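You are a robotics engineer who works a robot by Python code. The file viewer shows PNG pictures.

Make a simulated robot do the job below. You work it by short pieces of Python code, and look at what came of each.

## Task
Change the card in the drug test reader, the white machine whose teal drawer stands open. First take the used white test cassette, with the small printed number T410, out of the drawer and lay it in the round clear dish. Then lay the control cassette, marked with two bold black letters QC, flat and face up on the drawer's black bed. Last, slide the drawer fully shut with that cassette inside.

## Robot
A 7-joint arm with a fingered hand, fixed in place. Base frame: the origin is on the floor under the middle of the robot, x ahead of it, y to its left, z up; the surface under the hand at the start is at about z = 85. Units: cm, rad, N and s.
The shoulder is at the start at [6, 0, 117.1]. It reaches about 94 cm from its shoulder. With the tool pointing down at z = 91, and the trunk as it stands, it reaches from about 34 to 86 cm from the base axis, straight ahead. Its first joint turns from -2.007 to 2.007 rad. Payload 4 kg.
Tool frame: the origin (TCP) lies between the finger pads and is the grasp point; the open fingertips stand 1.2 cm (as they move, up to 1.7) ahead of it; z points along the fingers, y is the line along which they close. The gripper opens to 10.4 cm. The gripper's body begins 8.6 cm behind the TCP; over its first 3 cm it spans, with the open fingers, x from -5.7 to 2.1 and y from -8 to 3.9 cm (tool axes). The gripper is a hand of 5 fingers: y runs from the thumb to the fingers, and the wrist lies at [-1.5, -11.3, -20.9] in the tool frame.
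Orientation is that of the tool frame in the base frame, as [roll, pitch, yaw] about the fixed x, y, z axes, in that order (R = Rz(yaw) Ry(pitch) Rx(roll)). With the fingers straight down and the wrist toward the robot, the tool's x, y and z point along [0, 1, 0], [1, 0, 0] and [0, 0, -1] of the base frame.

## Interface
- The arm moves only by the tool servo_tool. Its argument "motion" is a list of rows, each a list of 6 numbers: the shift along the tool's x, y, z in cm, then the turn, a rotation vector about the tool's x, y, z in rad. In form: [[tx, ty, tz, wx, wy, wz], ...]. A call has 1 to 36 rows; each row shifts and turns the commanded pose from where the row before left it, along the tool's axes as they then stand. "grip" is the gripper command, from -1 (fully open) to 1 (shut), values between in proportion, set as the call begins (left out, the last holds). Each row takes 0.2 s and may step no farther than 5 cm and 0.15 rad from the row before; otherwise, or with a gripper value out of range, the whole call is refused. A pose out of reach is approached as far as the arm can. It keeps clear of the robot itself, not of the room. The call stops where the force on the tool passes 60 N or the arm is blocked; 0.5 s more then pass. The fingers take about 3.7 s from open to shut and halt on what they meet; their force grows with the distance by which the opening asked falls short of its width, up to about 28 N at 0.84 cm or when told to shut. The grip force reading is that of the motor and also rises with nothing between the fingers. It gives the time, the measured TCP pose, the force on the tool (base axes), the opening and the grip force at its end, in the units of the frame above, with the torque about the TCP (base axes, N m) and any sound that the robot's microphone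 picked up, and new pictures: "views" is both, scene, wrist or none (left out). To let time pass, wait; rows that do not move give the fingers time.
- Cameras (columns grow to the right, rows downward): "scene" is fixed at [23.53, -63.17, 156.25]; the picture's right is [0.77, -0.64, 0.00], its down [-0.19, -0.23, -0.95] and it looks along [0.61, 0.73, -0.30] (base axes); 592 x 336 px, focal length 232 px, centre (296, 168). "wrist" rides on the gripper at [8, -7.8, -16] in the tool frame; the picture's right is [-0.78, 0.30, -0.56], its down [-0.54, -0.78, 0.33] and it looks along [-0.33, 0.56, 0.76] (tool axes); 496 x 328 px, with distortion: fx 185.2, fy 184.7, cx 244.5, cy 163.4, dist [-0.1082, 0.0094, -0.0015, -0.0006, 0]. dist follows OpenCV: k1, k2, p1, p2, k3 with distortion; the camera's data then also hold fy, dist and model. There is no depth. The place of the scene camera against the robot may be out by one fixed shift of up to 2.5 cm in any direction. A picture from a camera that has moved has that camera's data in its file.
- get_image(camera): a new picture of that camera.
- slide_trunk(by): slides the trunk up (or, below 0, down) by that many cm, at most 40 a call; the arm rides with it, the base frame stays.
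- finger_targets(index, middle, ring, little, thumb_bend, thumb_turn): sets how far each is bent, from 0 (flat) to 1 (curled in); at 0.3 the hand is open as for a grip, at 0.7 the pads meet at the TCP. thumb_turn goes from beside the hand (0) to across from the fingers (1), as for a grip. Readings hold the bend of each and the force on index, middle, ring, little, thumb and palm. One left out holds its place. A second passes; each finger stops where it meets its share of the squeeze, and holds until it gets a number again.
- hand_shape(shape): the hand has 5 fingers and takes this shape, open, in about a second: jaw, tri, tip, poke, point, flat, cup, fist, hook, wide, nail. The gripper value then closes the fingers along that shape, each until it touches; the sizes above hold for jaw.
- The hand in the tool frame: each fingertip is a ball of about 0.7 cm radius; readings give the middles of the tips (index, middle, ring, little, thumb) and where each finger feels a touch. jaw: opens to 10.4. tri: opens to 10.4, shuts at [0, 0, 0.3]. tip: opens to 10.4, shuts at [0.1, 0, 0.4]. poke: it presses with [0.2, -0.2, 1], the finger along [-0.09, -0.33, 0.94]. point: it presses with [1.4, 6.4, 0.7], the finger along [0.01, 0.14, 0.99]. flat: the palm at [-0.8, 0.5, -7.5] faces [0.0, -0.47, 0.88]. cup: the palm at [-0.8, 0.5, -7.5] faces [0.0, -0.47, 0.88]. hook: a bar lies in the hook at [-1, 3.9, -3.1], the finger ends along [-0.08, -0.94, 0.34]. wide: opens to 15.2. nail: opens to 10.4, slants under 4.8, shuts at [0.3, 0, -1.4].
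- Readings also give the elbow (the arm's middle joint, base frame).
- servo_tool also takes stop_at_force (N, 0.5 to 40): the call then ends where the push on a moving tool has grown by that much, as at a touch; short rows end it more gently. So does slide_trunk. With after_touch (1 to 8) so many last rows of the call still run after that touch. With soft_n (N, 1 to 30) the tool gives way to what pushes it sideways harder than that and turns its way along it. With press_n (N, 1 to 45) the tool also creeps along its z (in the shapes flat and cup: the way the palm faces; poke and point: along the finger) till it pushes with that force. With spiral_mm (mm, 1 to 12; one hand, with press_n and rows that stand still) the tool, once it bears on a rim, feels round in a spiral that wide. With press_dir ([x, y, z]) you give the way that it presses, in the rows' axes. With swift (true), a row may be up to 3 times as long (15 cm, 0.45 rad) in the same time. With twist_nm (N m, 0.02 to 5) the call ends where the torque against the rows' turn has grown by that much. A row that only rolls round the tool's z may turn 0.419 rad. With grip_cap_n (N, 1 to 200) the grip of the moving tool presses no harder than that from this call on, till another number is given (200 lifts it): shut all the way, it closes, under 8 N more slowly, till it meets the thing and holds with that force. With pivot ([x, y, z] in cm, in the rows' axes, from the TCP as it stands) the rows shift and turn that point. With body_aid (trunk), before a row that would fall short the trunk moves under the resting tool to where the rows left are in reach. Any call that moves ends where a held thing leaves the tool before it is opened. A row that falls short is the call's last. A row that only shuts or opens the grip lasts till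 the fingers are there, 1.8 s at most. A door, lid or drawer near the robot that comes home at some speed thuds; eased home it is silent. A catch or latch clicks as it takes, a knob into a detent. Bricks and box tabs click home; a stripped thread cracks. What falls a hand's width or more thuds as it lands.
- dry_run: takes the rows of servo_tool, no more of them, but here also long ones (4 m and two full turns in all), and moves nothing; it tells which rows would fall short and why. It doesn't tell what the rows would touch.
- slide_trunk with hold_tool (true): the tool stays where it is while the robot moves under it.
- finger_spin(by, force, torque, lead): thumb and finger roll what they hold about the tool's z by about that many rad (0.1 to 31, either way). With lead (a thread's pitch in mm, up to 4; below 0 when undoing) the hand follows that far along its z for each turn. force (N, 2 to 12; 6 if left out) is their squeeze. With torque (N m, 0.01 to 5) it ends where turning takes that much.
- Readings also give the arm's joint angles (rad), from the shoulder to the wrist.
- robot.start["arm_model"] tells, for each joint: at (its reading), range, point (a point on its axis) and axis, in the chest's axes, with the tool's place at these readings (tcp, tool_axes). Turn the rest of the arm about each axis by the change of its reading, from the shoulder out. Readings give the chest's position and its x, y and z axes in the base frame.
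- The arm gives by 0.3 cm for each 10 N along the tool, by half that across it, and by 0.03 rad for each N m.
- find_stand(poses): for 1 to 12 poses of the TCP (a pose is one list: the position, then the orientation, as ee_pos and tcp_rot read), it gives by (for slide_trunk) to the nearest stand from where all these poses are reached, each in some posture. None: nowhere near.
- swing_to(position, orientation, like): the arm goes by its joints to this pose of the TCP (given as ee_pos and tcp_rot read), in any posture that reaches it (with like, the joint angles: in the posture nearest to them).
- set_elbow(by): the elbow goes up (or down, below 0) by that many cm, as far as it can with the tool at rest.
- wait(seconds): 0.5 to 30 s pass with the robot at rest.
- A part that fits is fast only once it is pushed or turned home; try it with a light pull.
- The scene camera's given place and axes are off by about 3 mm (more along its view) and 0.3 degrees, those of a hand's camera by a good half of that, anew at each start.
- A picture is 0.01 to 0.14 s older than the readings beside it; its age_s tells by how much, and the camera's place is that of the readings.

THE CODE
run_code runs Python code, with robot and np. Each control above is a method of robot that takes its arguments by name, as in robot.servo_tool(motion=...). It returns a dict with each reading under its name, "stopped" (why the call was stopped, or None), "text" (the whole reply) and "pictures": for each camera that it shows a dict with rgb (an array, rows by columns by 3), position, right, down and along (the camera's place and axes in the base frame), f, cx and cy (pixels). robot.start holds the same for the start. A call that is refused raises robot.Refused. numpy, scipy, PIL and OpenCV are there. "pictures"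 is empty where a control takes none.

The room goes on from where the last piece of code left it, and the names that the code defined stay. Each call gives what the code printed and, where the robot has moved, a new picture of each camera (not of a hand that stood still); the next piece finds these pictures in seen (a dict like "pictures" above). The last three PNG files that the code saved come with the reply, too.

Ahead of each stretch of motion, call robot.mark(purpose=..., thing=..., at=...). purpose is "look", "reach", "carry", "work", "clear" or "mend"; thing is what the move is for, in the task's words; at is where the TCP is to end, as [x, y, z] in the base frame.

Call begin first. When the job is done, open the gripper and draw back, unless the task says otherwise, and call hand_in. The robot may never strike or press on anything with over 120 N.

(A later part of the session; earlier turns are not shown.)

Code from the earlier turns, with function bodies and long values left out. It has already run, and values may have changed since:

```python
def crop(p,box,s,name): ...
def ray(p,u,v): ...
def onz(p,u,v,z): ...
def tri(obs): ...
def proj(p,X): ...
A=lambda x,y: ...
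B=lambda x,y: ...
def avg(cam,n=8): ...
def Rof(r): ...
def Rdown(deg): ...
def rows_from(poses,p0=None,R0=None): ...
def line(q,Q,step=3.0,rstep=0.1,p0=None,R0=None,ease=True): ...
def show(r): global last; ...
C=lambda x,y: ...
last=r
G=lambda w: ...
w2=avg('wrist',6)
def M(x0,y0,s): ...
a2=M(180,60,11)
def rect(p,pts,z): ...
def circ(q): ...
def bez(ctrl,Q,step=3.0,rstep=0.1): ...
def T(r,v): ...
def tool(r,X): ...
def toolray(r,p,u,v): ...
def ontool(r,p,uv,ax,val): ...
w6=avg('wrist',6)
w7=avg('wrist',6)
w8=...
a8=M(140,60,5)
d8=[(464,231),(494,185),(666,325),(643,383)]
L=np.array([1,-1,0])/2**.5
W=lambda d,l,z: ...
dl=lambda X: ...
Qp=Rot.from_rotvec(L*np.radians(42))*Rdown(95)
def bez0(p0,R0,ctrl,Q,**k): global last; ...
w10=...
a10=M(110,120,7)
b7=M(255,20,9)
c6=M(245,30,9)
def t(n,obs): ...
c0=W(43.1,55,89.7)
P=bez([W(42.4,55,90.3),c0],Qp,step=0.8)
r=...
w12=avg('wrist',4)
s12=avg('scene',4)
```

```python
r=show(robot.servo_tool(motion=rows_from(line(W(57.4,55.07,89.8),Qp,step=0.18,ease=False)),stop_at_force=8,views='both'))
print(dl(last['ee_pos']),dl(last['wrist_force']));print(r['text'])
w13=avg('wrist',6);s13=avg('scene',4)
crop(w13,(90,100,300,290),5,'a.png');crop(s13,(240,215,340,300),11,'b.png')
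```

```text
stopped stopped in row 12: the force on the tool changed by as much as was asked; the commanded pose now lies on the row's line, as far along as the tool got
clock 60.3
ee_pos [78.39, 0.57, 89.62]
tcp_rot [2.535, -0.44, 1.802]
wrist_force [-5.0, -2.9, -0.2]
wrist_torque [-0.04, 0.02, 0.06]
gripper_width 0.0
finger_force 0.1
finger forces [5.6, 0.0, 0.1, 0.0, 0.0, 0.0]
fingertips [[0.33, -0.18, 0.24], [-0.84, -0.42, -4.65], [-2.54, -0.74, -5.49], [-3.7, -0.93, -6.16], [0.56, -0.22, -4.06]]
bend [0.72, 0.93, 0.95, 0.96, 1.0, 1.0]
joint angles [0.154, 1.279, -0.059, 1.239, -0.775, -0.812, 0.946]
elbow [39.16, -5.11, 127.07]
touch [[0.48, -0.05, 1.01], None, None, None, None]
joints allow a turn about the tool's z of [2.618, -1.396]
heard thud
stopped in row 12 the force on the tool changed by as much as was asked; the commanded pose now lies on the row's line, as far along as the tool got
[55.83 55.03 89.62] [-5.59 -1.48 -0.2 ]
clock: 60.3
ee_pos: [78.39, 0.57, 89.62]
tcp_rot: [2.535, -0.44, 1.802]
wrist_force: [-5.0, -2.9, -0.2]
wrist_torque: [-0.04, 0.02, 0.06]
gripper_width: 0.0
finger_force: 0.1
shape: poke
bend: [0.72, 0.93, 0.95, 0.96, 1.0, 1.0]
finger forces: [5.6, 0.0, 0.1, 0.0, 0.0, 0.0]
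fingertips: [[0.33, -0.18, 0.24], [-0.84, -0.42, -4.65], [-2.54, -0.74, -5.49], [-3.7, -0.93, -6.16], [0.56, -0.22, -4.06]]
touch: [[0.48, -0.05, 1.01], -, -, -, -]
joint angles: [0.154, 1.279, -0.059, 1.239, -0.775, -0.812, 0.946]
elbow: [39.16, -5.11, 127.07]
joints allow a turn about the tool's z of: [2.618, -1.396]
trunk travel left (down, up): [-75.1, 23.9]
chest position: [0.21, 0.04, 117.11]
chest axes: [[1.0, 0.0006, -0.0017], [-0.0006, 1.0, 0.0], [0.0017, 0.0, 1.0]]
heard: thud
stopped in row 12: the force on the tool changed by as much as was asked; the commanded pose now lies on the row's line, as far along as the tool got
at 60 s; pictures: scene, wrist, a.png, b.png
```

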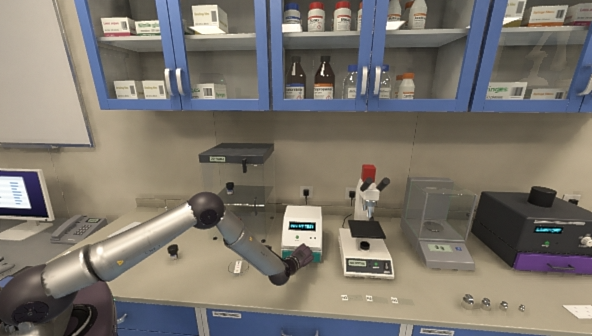

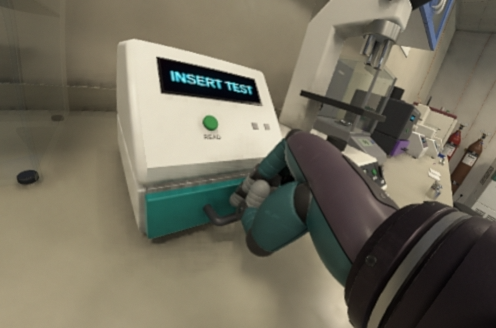

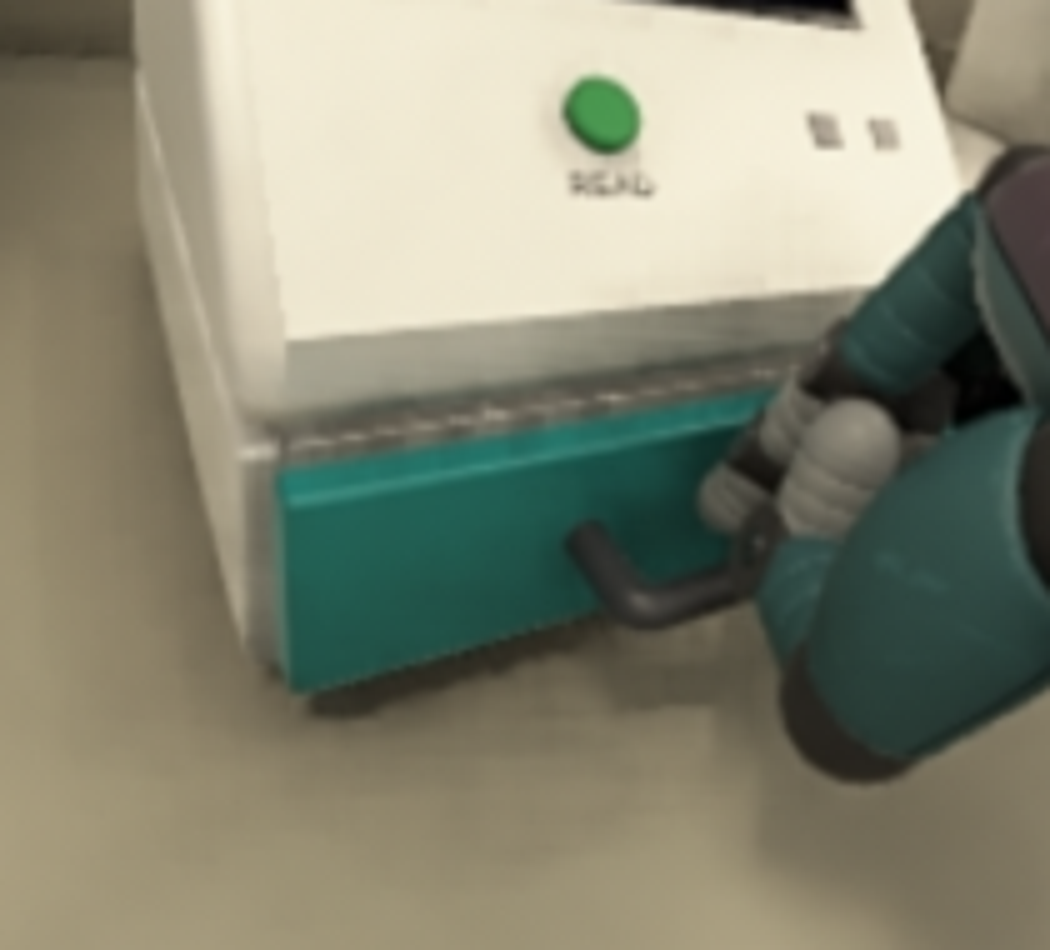

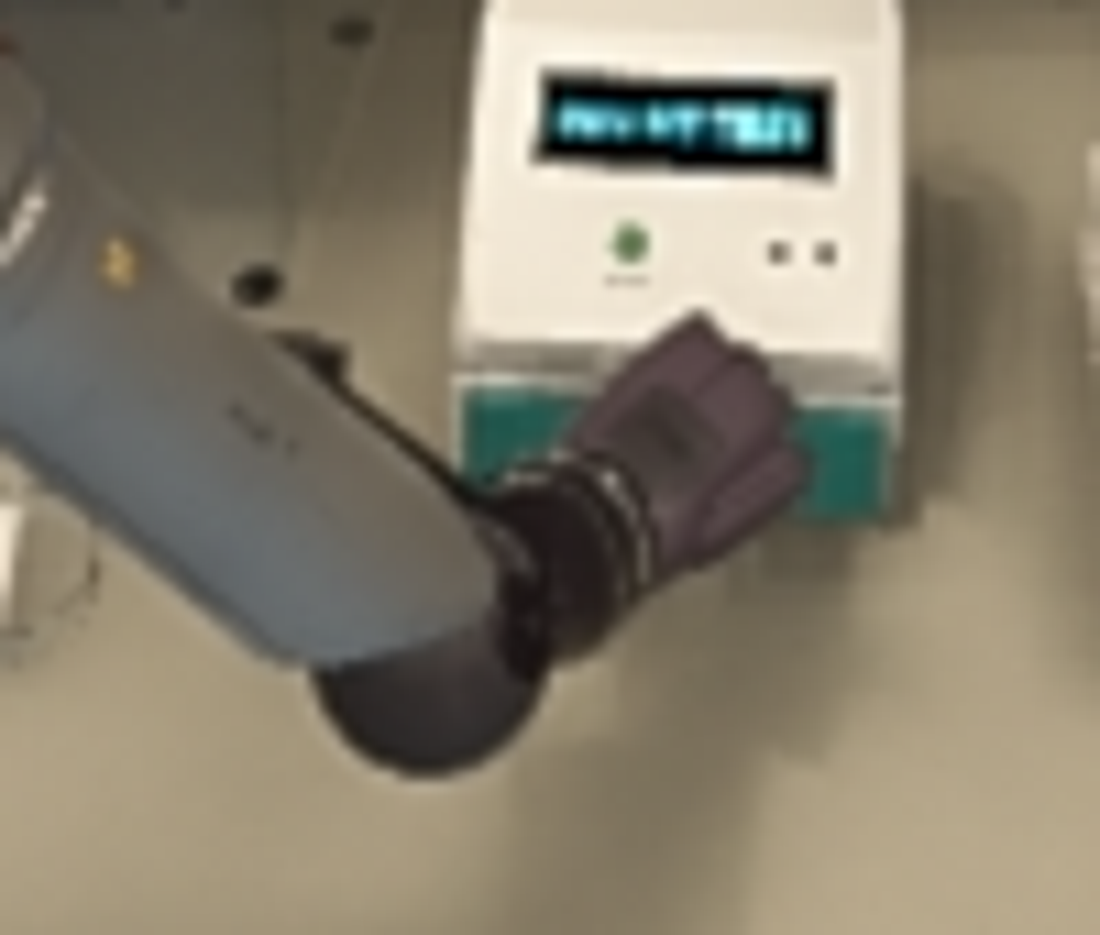

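```python
a13=M(90,100,5)
def onl(p,uv,l):
    o,d=ray(p,*uv);return dl(o+d*(l-o@L)/(d@L))
print('now  front TL',dl(onz(w13,*a13(288,508),90.7)),'back TL',dl(onz(w13,*a13(277,473),90.7)),'front BL',dl(onz(w13,*a13(296,694),86.3)))
print('open front TL',dl(onz(w10,*a10(260,688),90.7)),'back TL',dl(onz(w10,*a10(248,648),90.7)),'front BL',dl(onz(w10,*a10(270,890),86.3)))
print('housing',dl(onz(w13,*a13(243,455),91.05)),dl(onz(w13,*a13(250,665),86.15)),dl(onz(w10,*a10(105,250),91.05)),dl(onz(w10,*a10(115,448),86.15)))
```

```text
now  front TL [56.76 46.36 90.7 ] back TL [57.68 46.37 90.7 ] front BL [56.81 46.4  86.3 ]
open front TL [44.85 46.43 90.7 ] back TL [45.7  46.44 90.7 ] front BL [44.92 46.45 86.3 ]
housing [57.83 45.89 91.05] [57.89 45.82 86.15] [57.93 45.93 91.05] [57.9  45.89 86.15]
at 60 s; pictures: none, as the robot has not moved
```

```python
e=W(44,53,103)
robot.mark(purpose='clear',thing='teal drawer',at=[float(v) for v in e])
P=[(W(55.4,55.03,89.9),Qp)]+bez0(W(55.4,55.03,89.9),Qp,[W(53.5,55,96),e],Qp,step=2.2)
print([dl(p) for p,_ in P])
r=robot.servo_tool(motion=rows_from(P));last=r;print(r['stopped'],r.get('heard'))
r=show(robot.hand_shape(shape='jaw'))
w14=avg('wrist',6);s14=avg('scene',6)
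crop(w14,(0,110,280,328),4,'a.png');crop(s14,(190,195,350,300),8,'b.png')
```

```text
[array([55.4 , 55.03, 89.9 ]), array([55.06, 55.01, 90.86]), array([54.31, 54.94, 92.42]), array([53.11, 54.76, 94.31]), array([51.53, 54.5 , 96.3 ]), array([49.72, 54.16, 98.21]), array([47.86, 53.79, 99.92]), array([ 46.16,  53.45, 101.35]), array([ 44.8 ,  53.17, 102.4 ]), array([ 44.,  53., 103.])]
None None
stopped None
clock 63.9
ee_pos [68.68, -6.26, 103.14]
tcp_rot [2.535, -0.453, 1.799]
wrist_force [0.4, -0.4, 0.2]
wrist_torque [0.0, 0.02, 0.0]
gripper_width 9.57
finger_force 0.1
finger forces [0.1, 0.0, 0.0, 0.1, 0.0, 0.0]
fingertips [[0.54, 5.54, 0.42], [-1.06, 5.34, 0.44], [-2.66, 5.02, 0.14], [-4.28, 4.8, -1.51], [-0.04, -5.64, 0.29]]
bend [0.32, 0.35, 0.37, 0.41, 0.34, 0.98]
joint angles [0.291, 0.84, -0.11, 1.679, -0.986, -0.927, 1.061]
elbow [30.75, -7.57, 140.35]
at 64 s; pictures: scene, wrist, a.png, b.png
```

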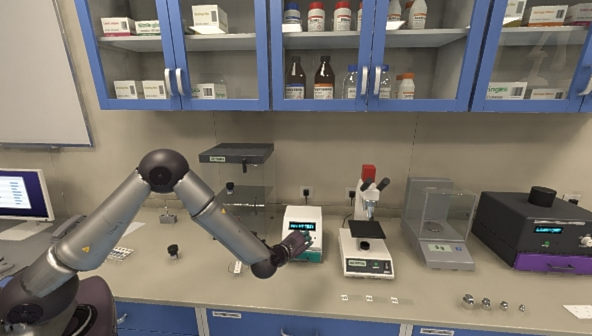

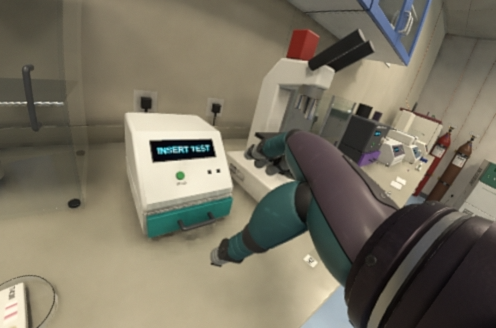

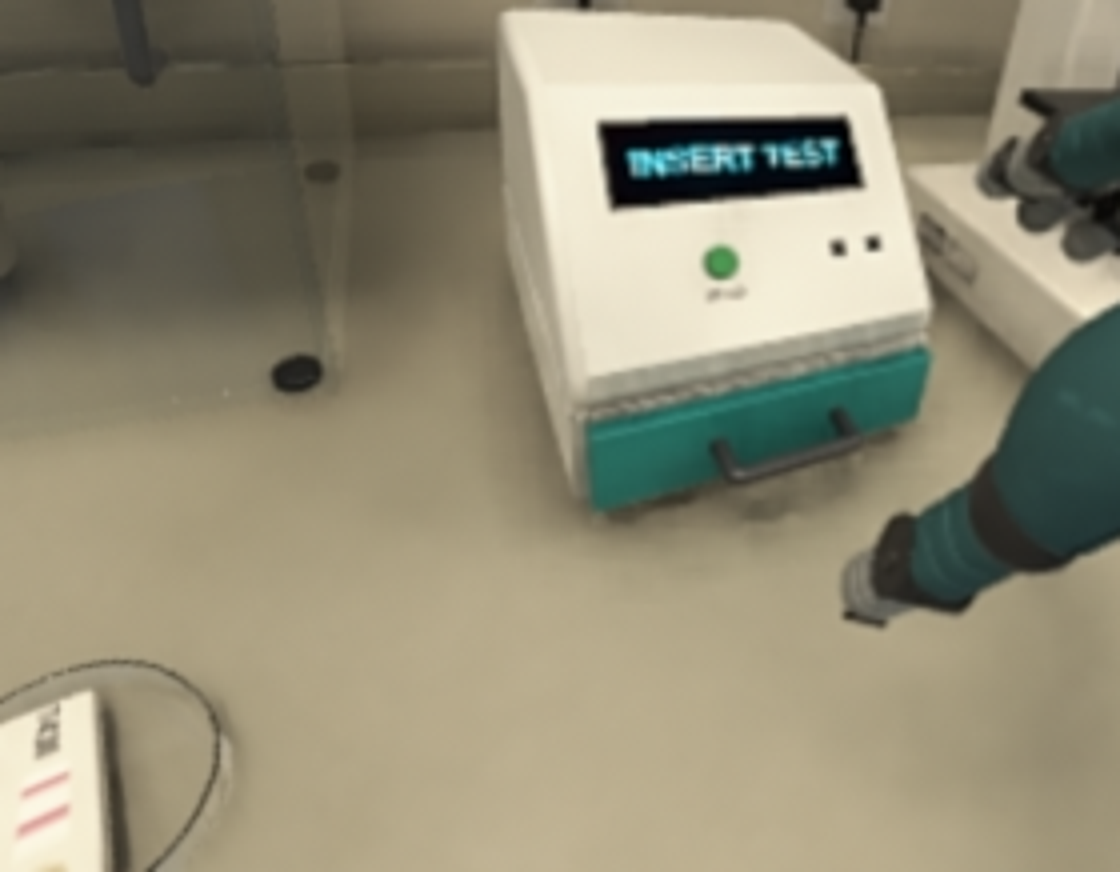

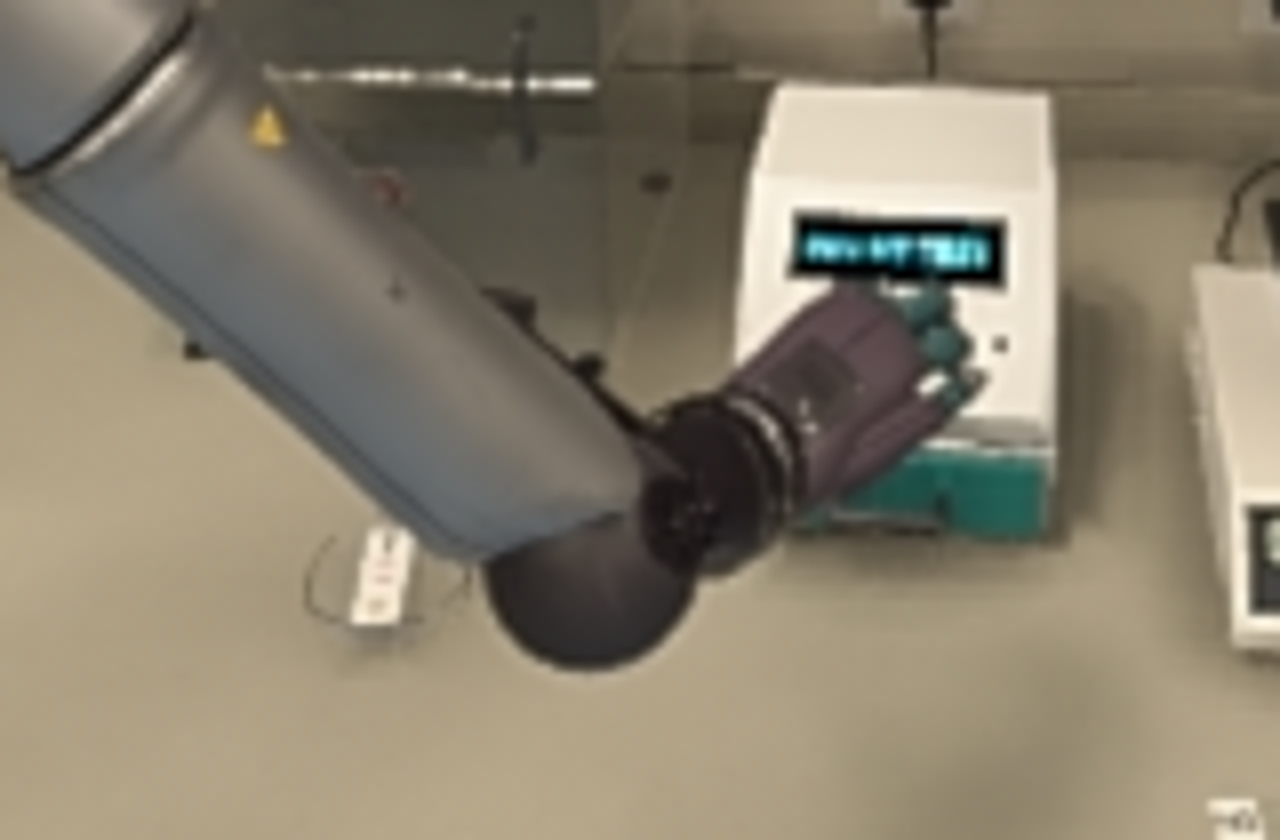

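```python
a14=M(0,110,4)
print('plate',dl(onz(w14,*a14(593,445),90.7)),dl(onz(w14,*a14(598,513),86.3)),'housing',dl(onz(w14,*a14(570,417),91.05)),dl(onz(w14,*a14(577,498),86.15)))
print('T410 far R',tri([(w14,*a14(94,690)),(w8,*a8(494,185))]),'line1',tri([(w14,*a14(46,785)),(w8,*a8(558,267))]),'line2',tri([(w14,*a14(44,822)),(w8,*a8(584,292))]))
for z in (86.3,86.6,86.9):
    print(z,circ(np.array([onz(w14,*a14(*v),z) for v in [(0,700),(50,675),(115,661),(175,675),(210,710),(220,750),(205,800),(180,838),(150,868)]])),circ(np.array([onz(w8,*a8(*v),z) for v in [(445,210),(460,170),(520,144),(600,178),(668,250),(684,320),(630,405),(560,400),(500,355),(460,280)]])))
print(rect(w8,[a8(*v) for v in d8],86.1))
```

```text
plate [56.43 46.27 90.7 ] [56.68 46.37 86.3 ] housing [57.96 45.7  91.05] [57.96 45.75 86.15]
T410 far R (array([58.76, 18.44, 86.15]), [0.18, 0.18]) line1 (array([56.13, 16.69, 86.33]), [0.25, 0.25]) line2 (array([55.5 , 15.77, 86.25]), [0.28, 0.28])
86.3 (array([55.96, 16.14]), np.float64(4.39)) (array([56.41, 16.  ]), np.float64(4.56))
86.6 (array([55.93, 15.89]), np.float64(4.34)) (array([56.16, 16.28]), np.float64(4.48))
86.9 (array([55.9 , 15.65]), np.float64(4.29)) (array([55.91, 16.56]), np.float64(4.4))
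z 86.1 c [56.16 16.11 86.1 ] sides [6.98 2.41 7.02 2.82] ang 57.7
[[57.02245997 19.72516339 86.1       ]
 [59.03758597 18.39726474 86.1       ]
 [55.45798382 12.36110234 86.1       ]
 [53.11930624 13.93978479 86.1       ]]
at 64 s; pictures: none, as the robot has not moved
```

```python
for n,s in (('1.1cm open',s12),('pressed',s13),('now',s14)):
    print(n,np.asarray(s['rgb'])[258:267,315:320,0].mean(1).round(0),np.asarray(s['rgb'])[249:256,316:320,0].mean(1).round(0))
crop(w14,(130,195,240,250),11,'a.png')
pts=[W(56.76,46.36,90.7),W(57.68,46.37,90.7),W(56.81,46.4,86.3),W(57.83,45.89,91.05)]
print((proj(w14,np.array(pts))+.5-[130,195])*11)
```

```text
1.1cm open [ 38.  36.  36.  39.  49.  69.  88. 104. 107.] [154. 126. 162. 141.  87.  64.  47.]
pressed [ 39.  39.  42.  54.  73.  98. 108. 115. 117.] [155. 142. 163.  97.  63.  40.  36.]
now [ 40.  42.  45.  56.  74. 110. 128. 142. 145.] [155. 135. 157.  94.  64.  41.  38.]
[[201.96871764 272.36271036]
 [189.01832493 231.13207716]
 [214.62327334 469.27857582]
 [152.52927669 214.60132742]]
at 64 s; pictures: a.png
```

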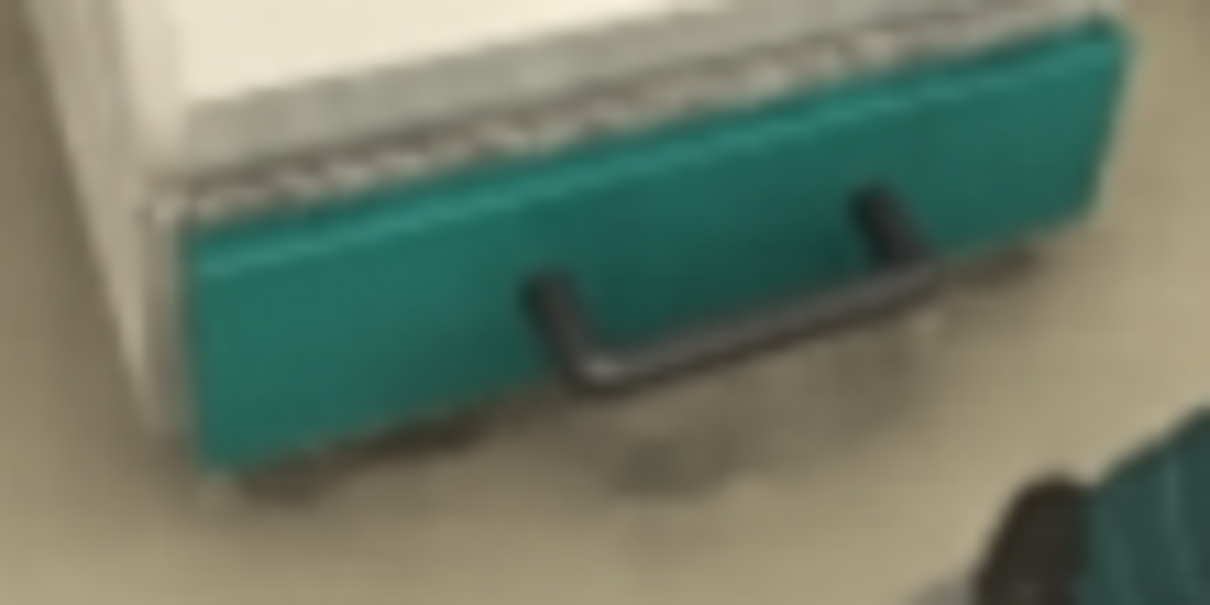

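Request:
hand_in()

```text
Handed in.
```

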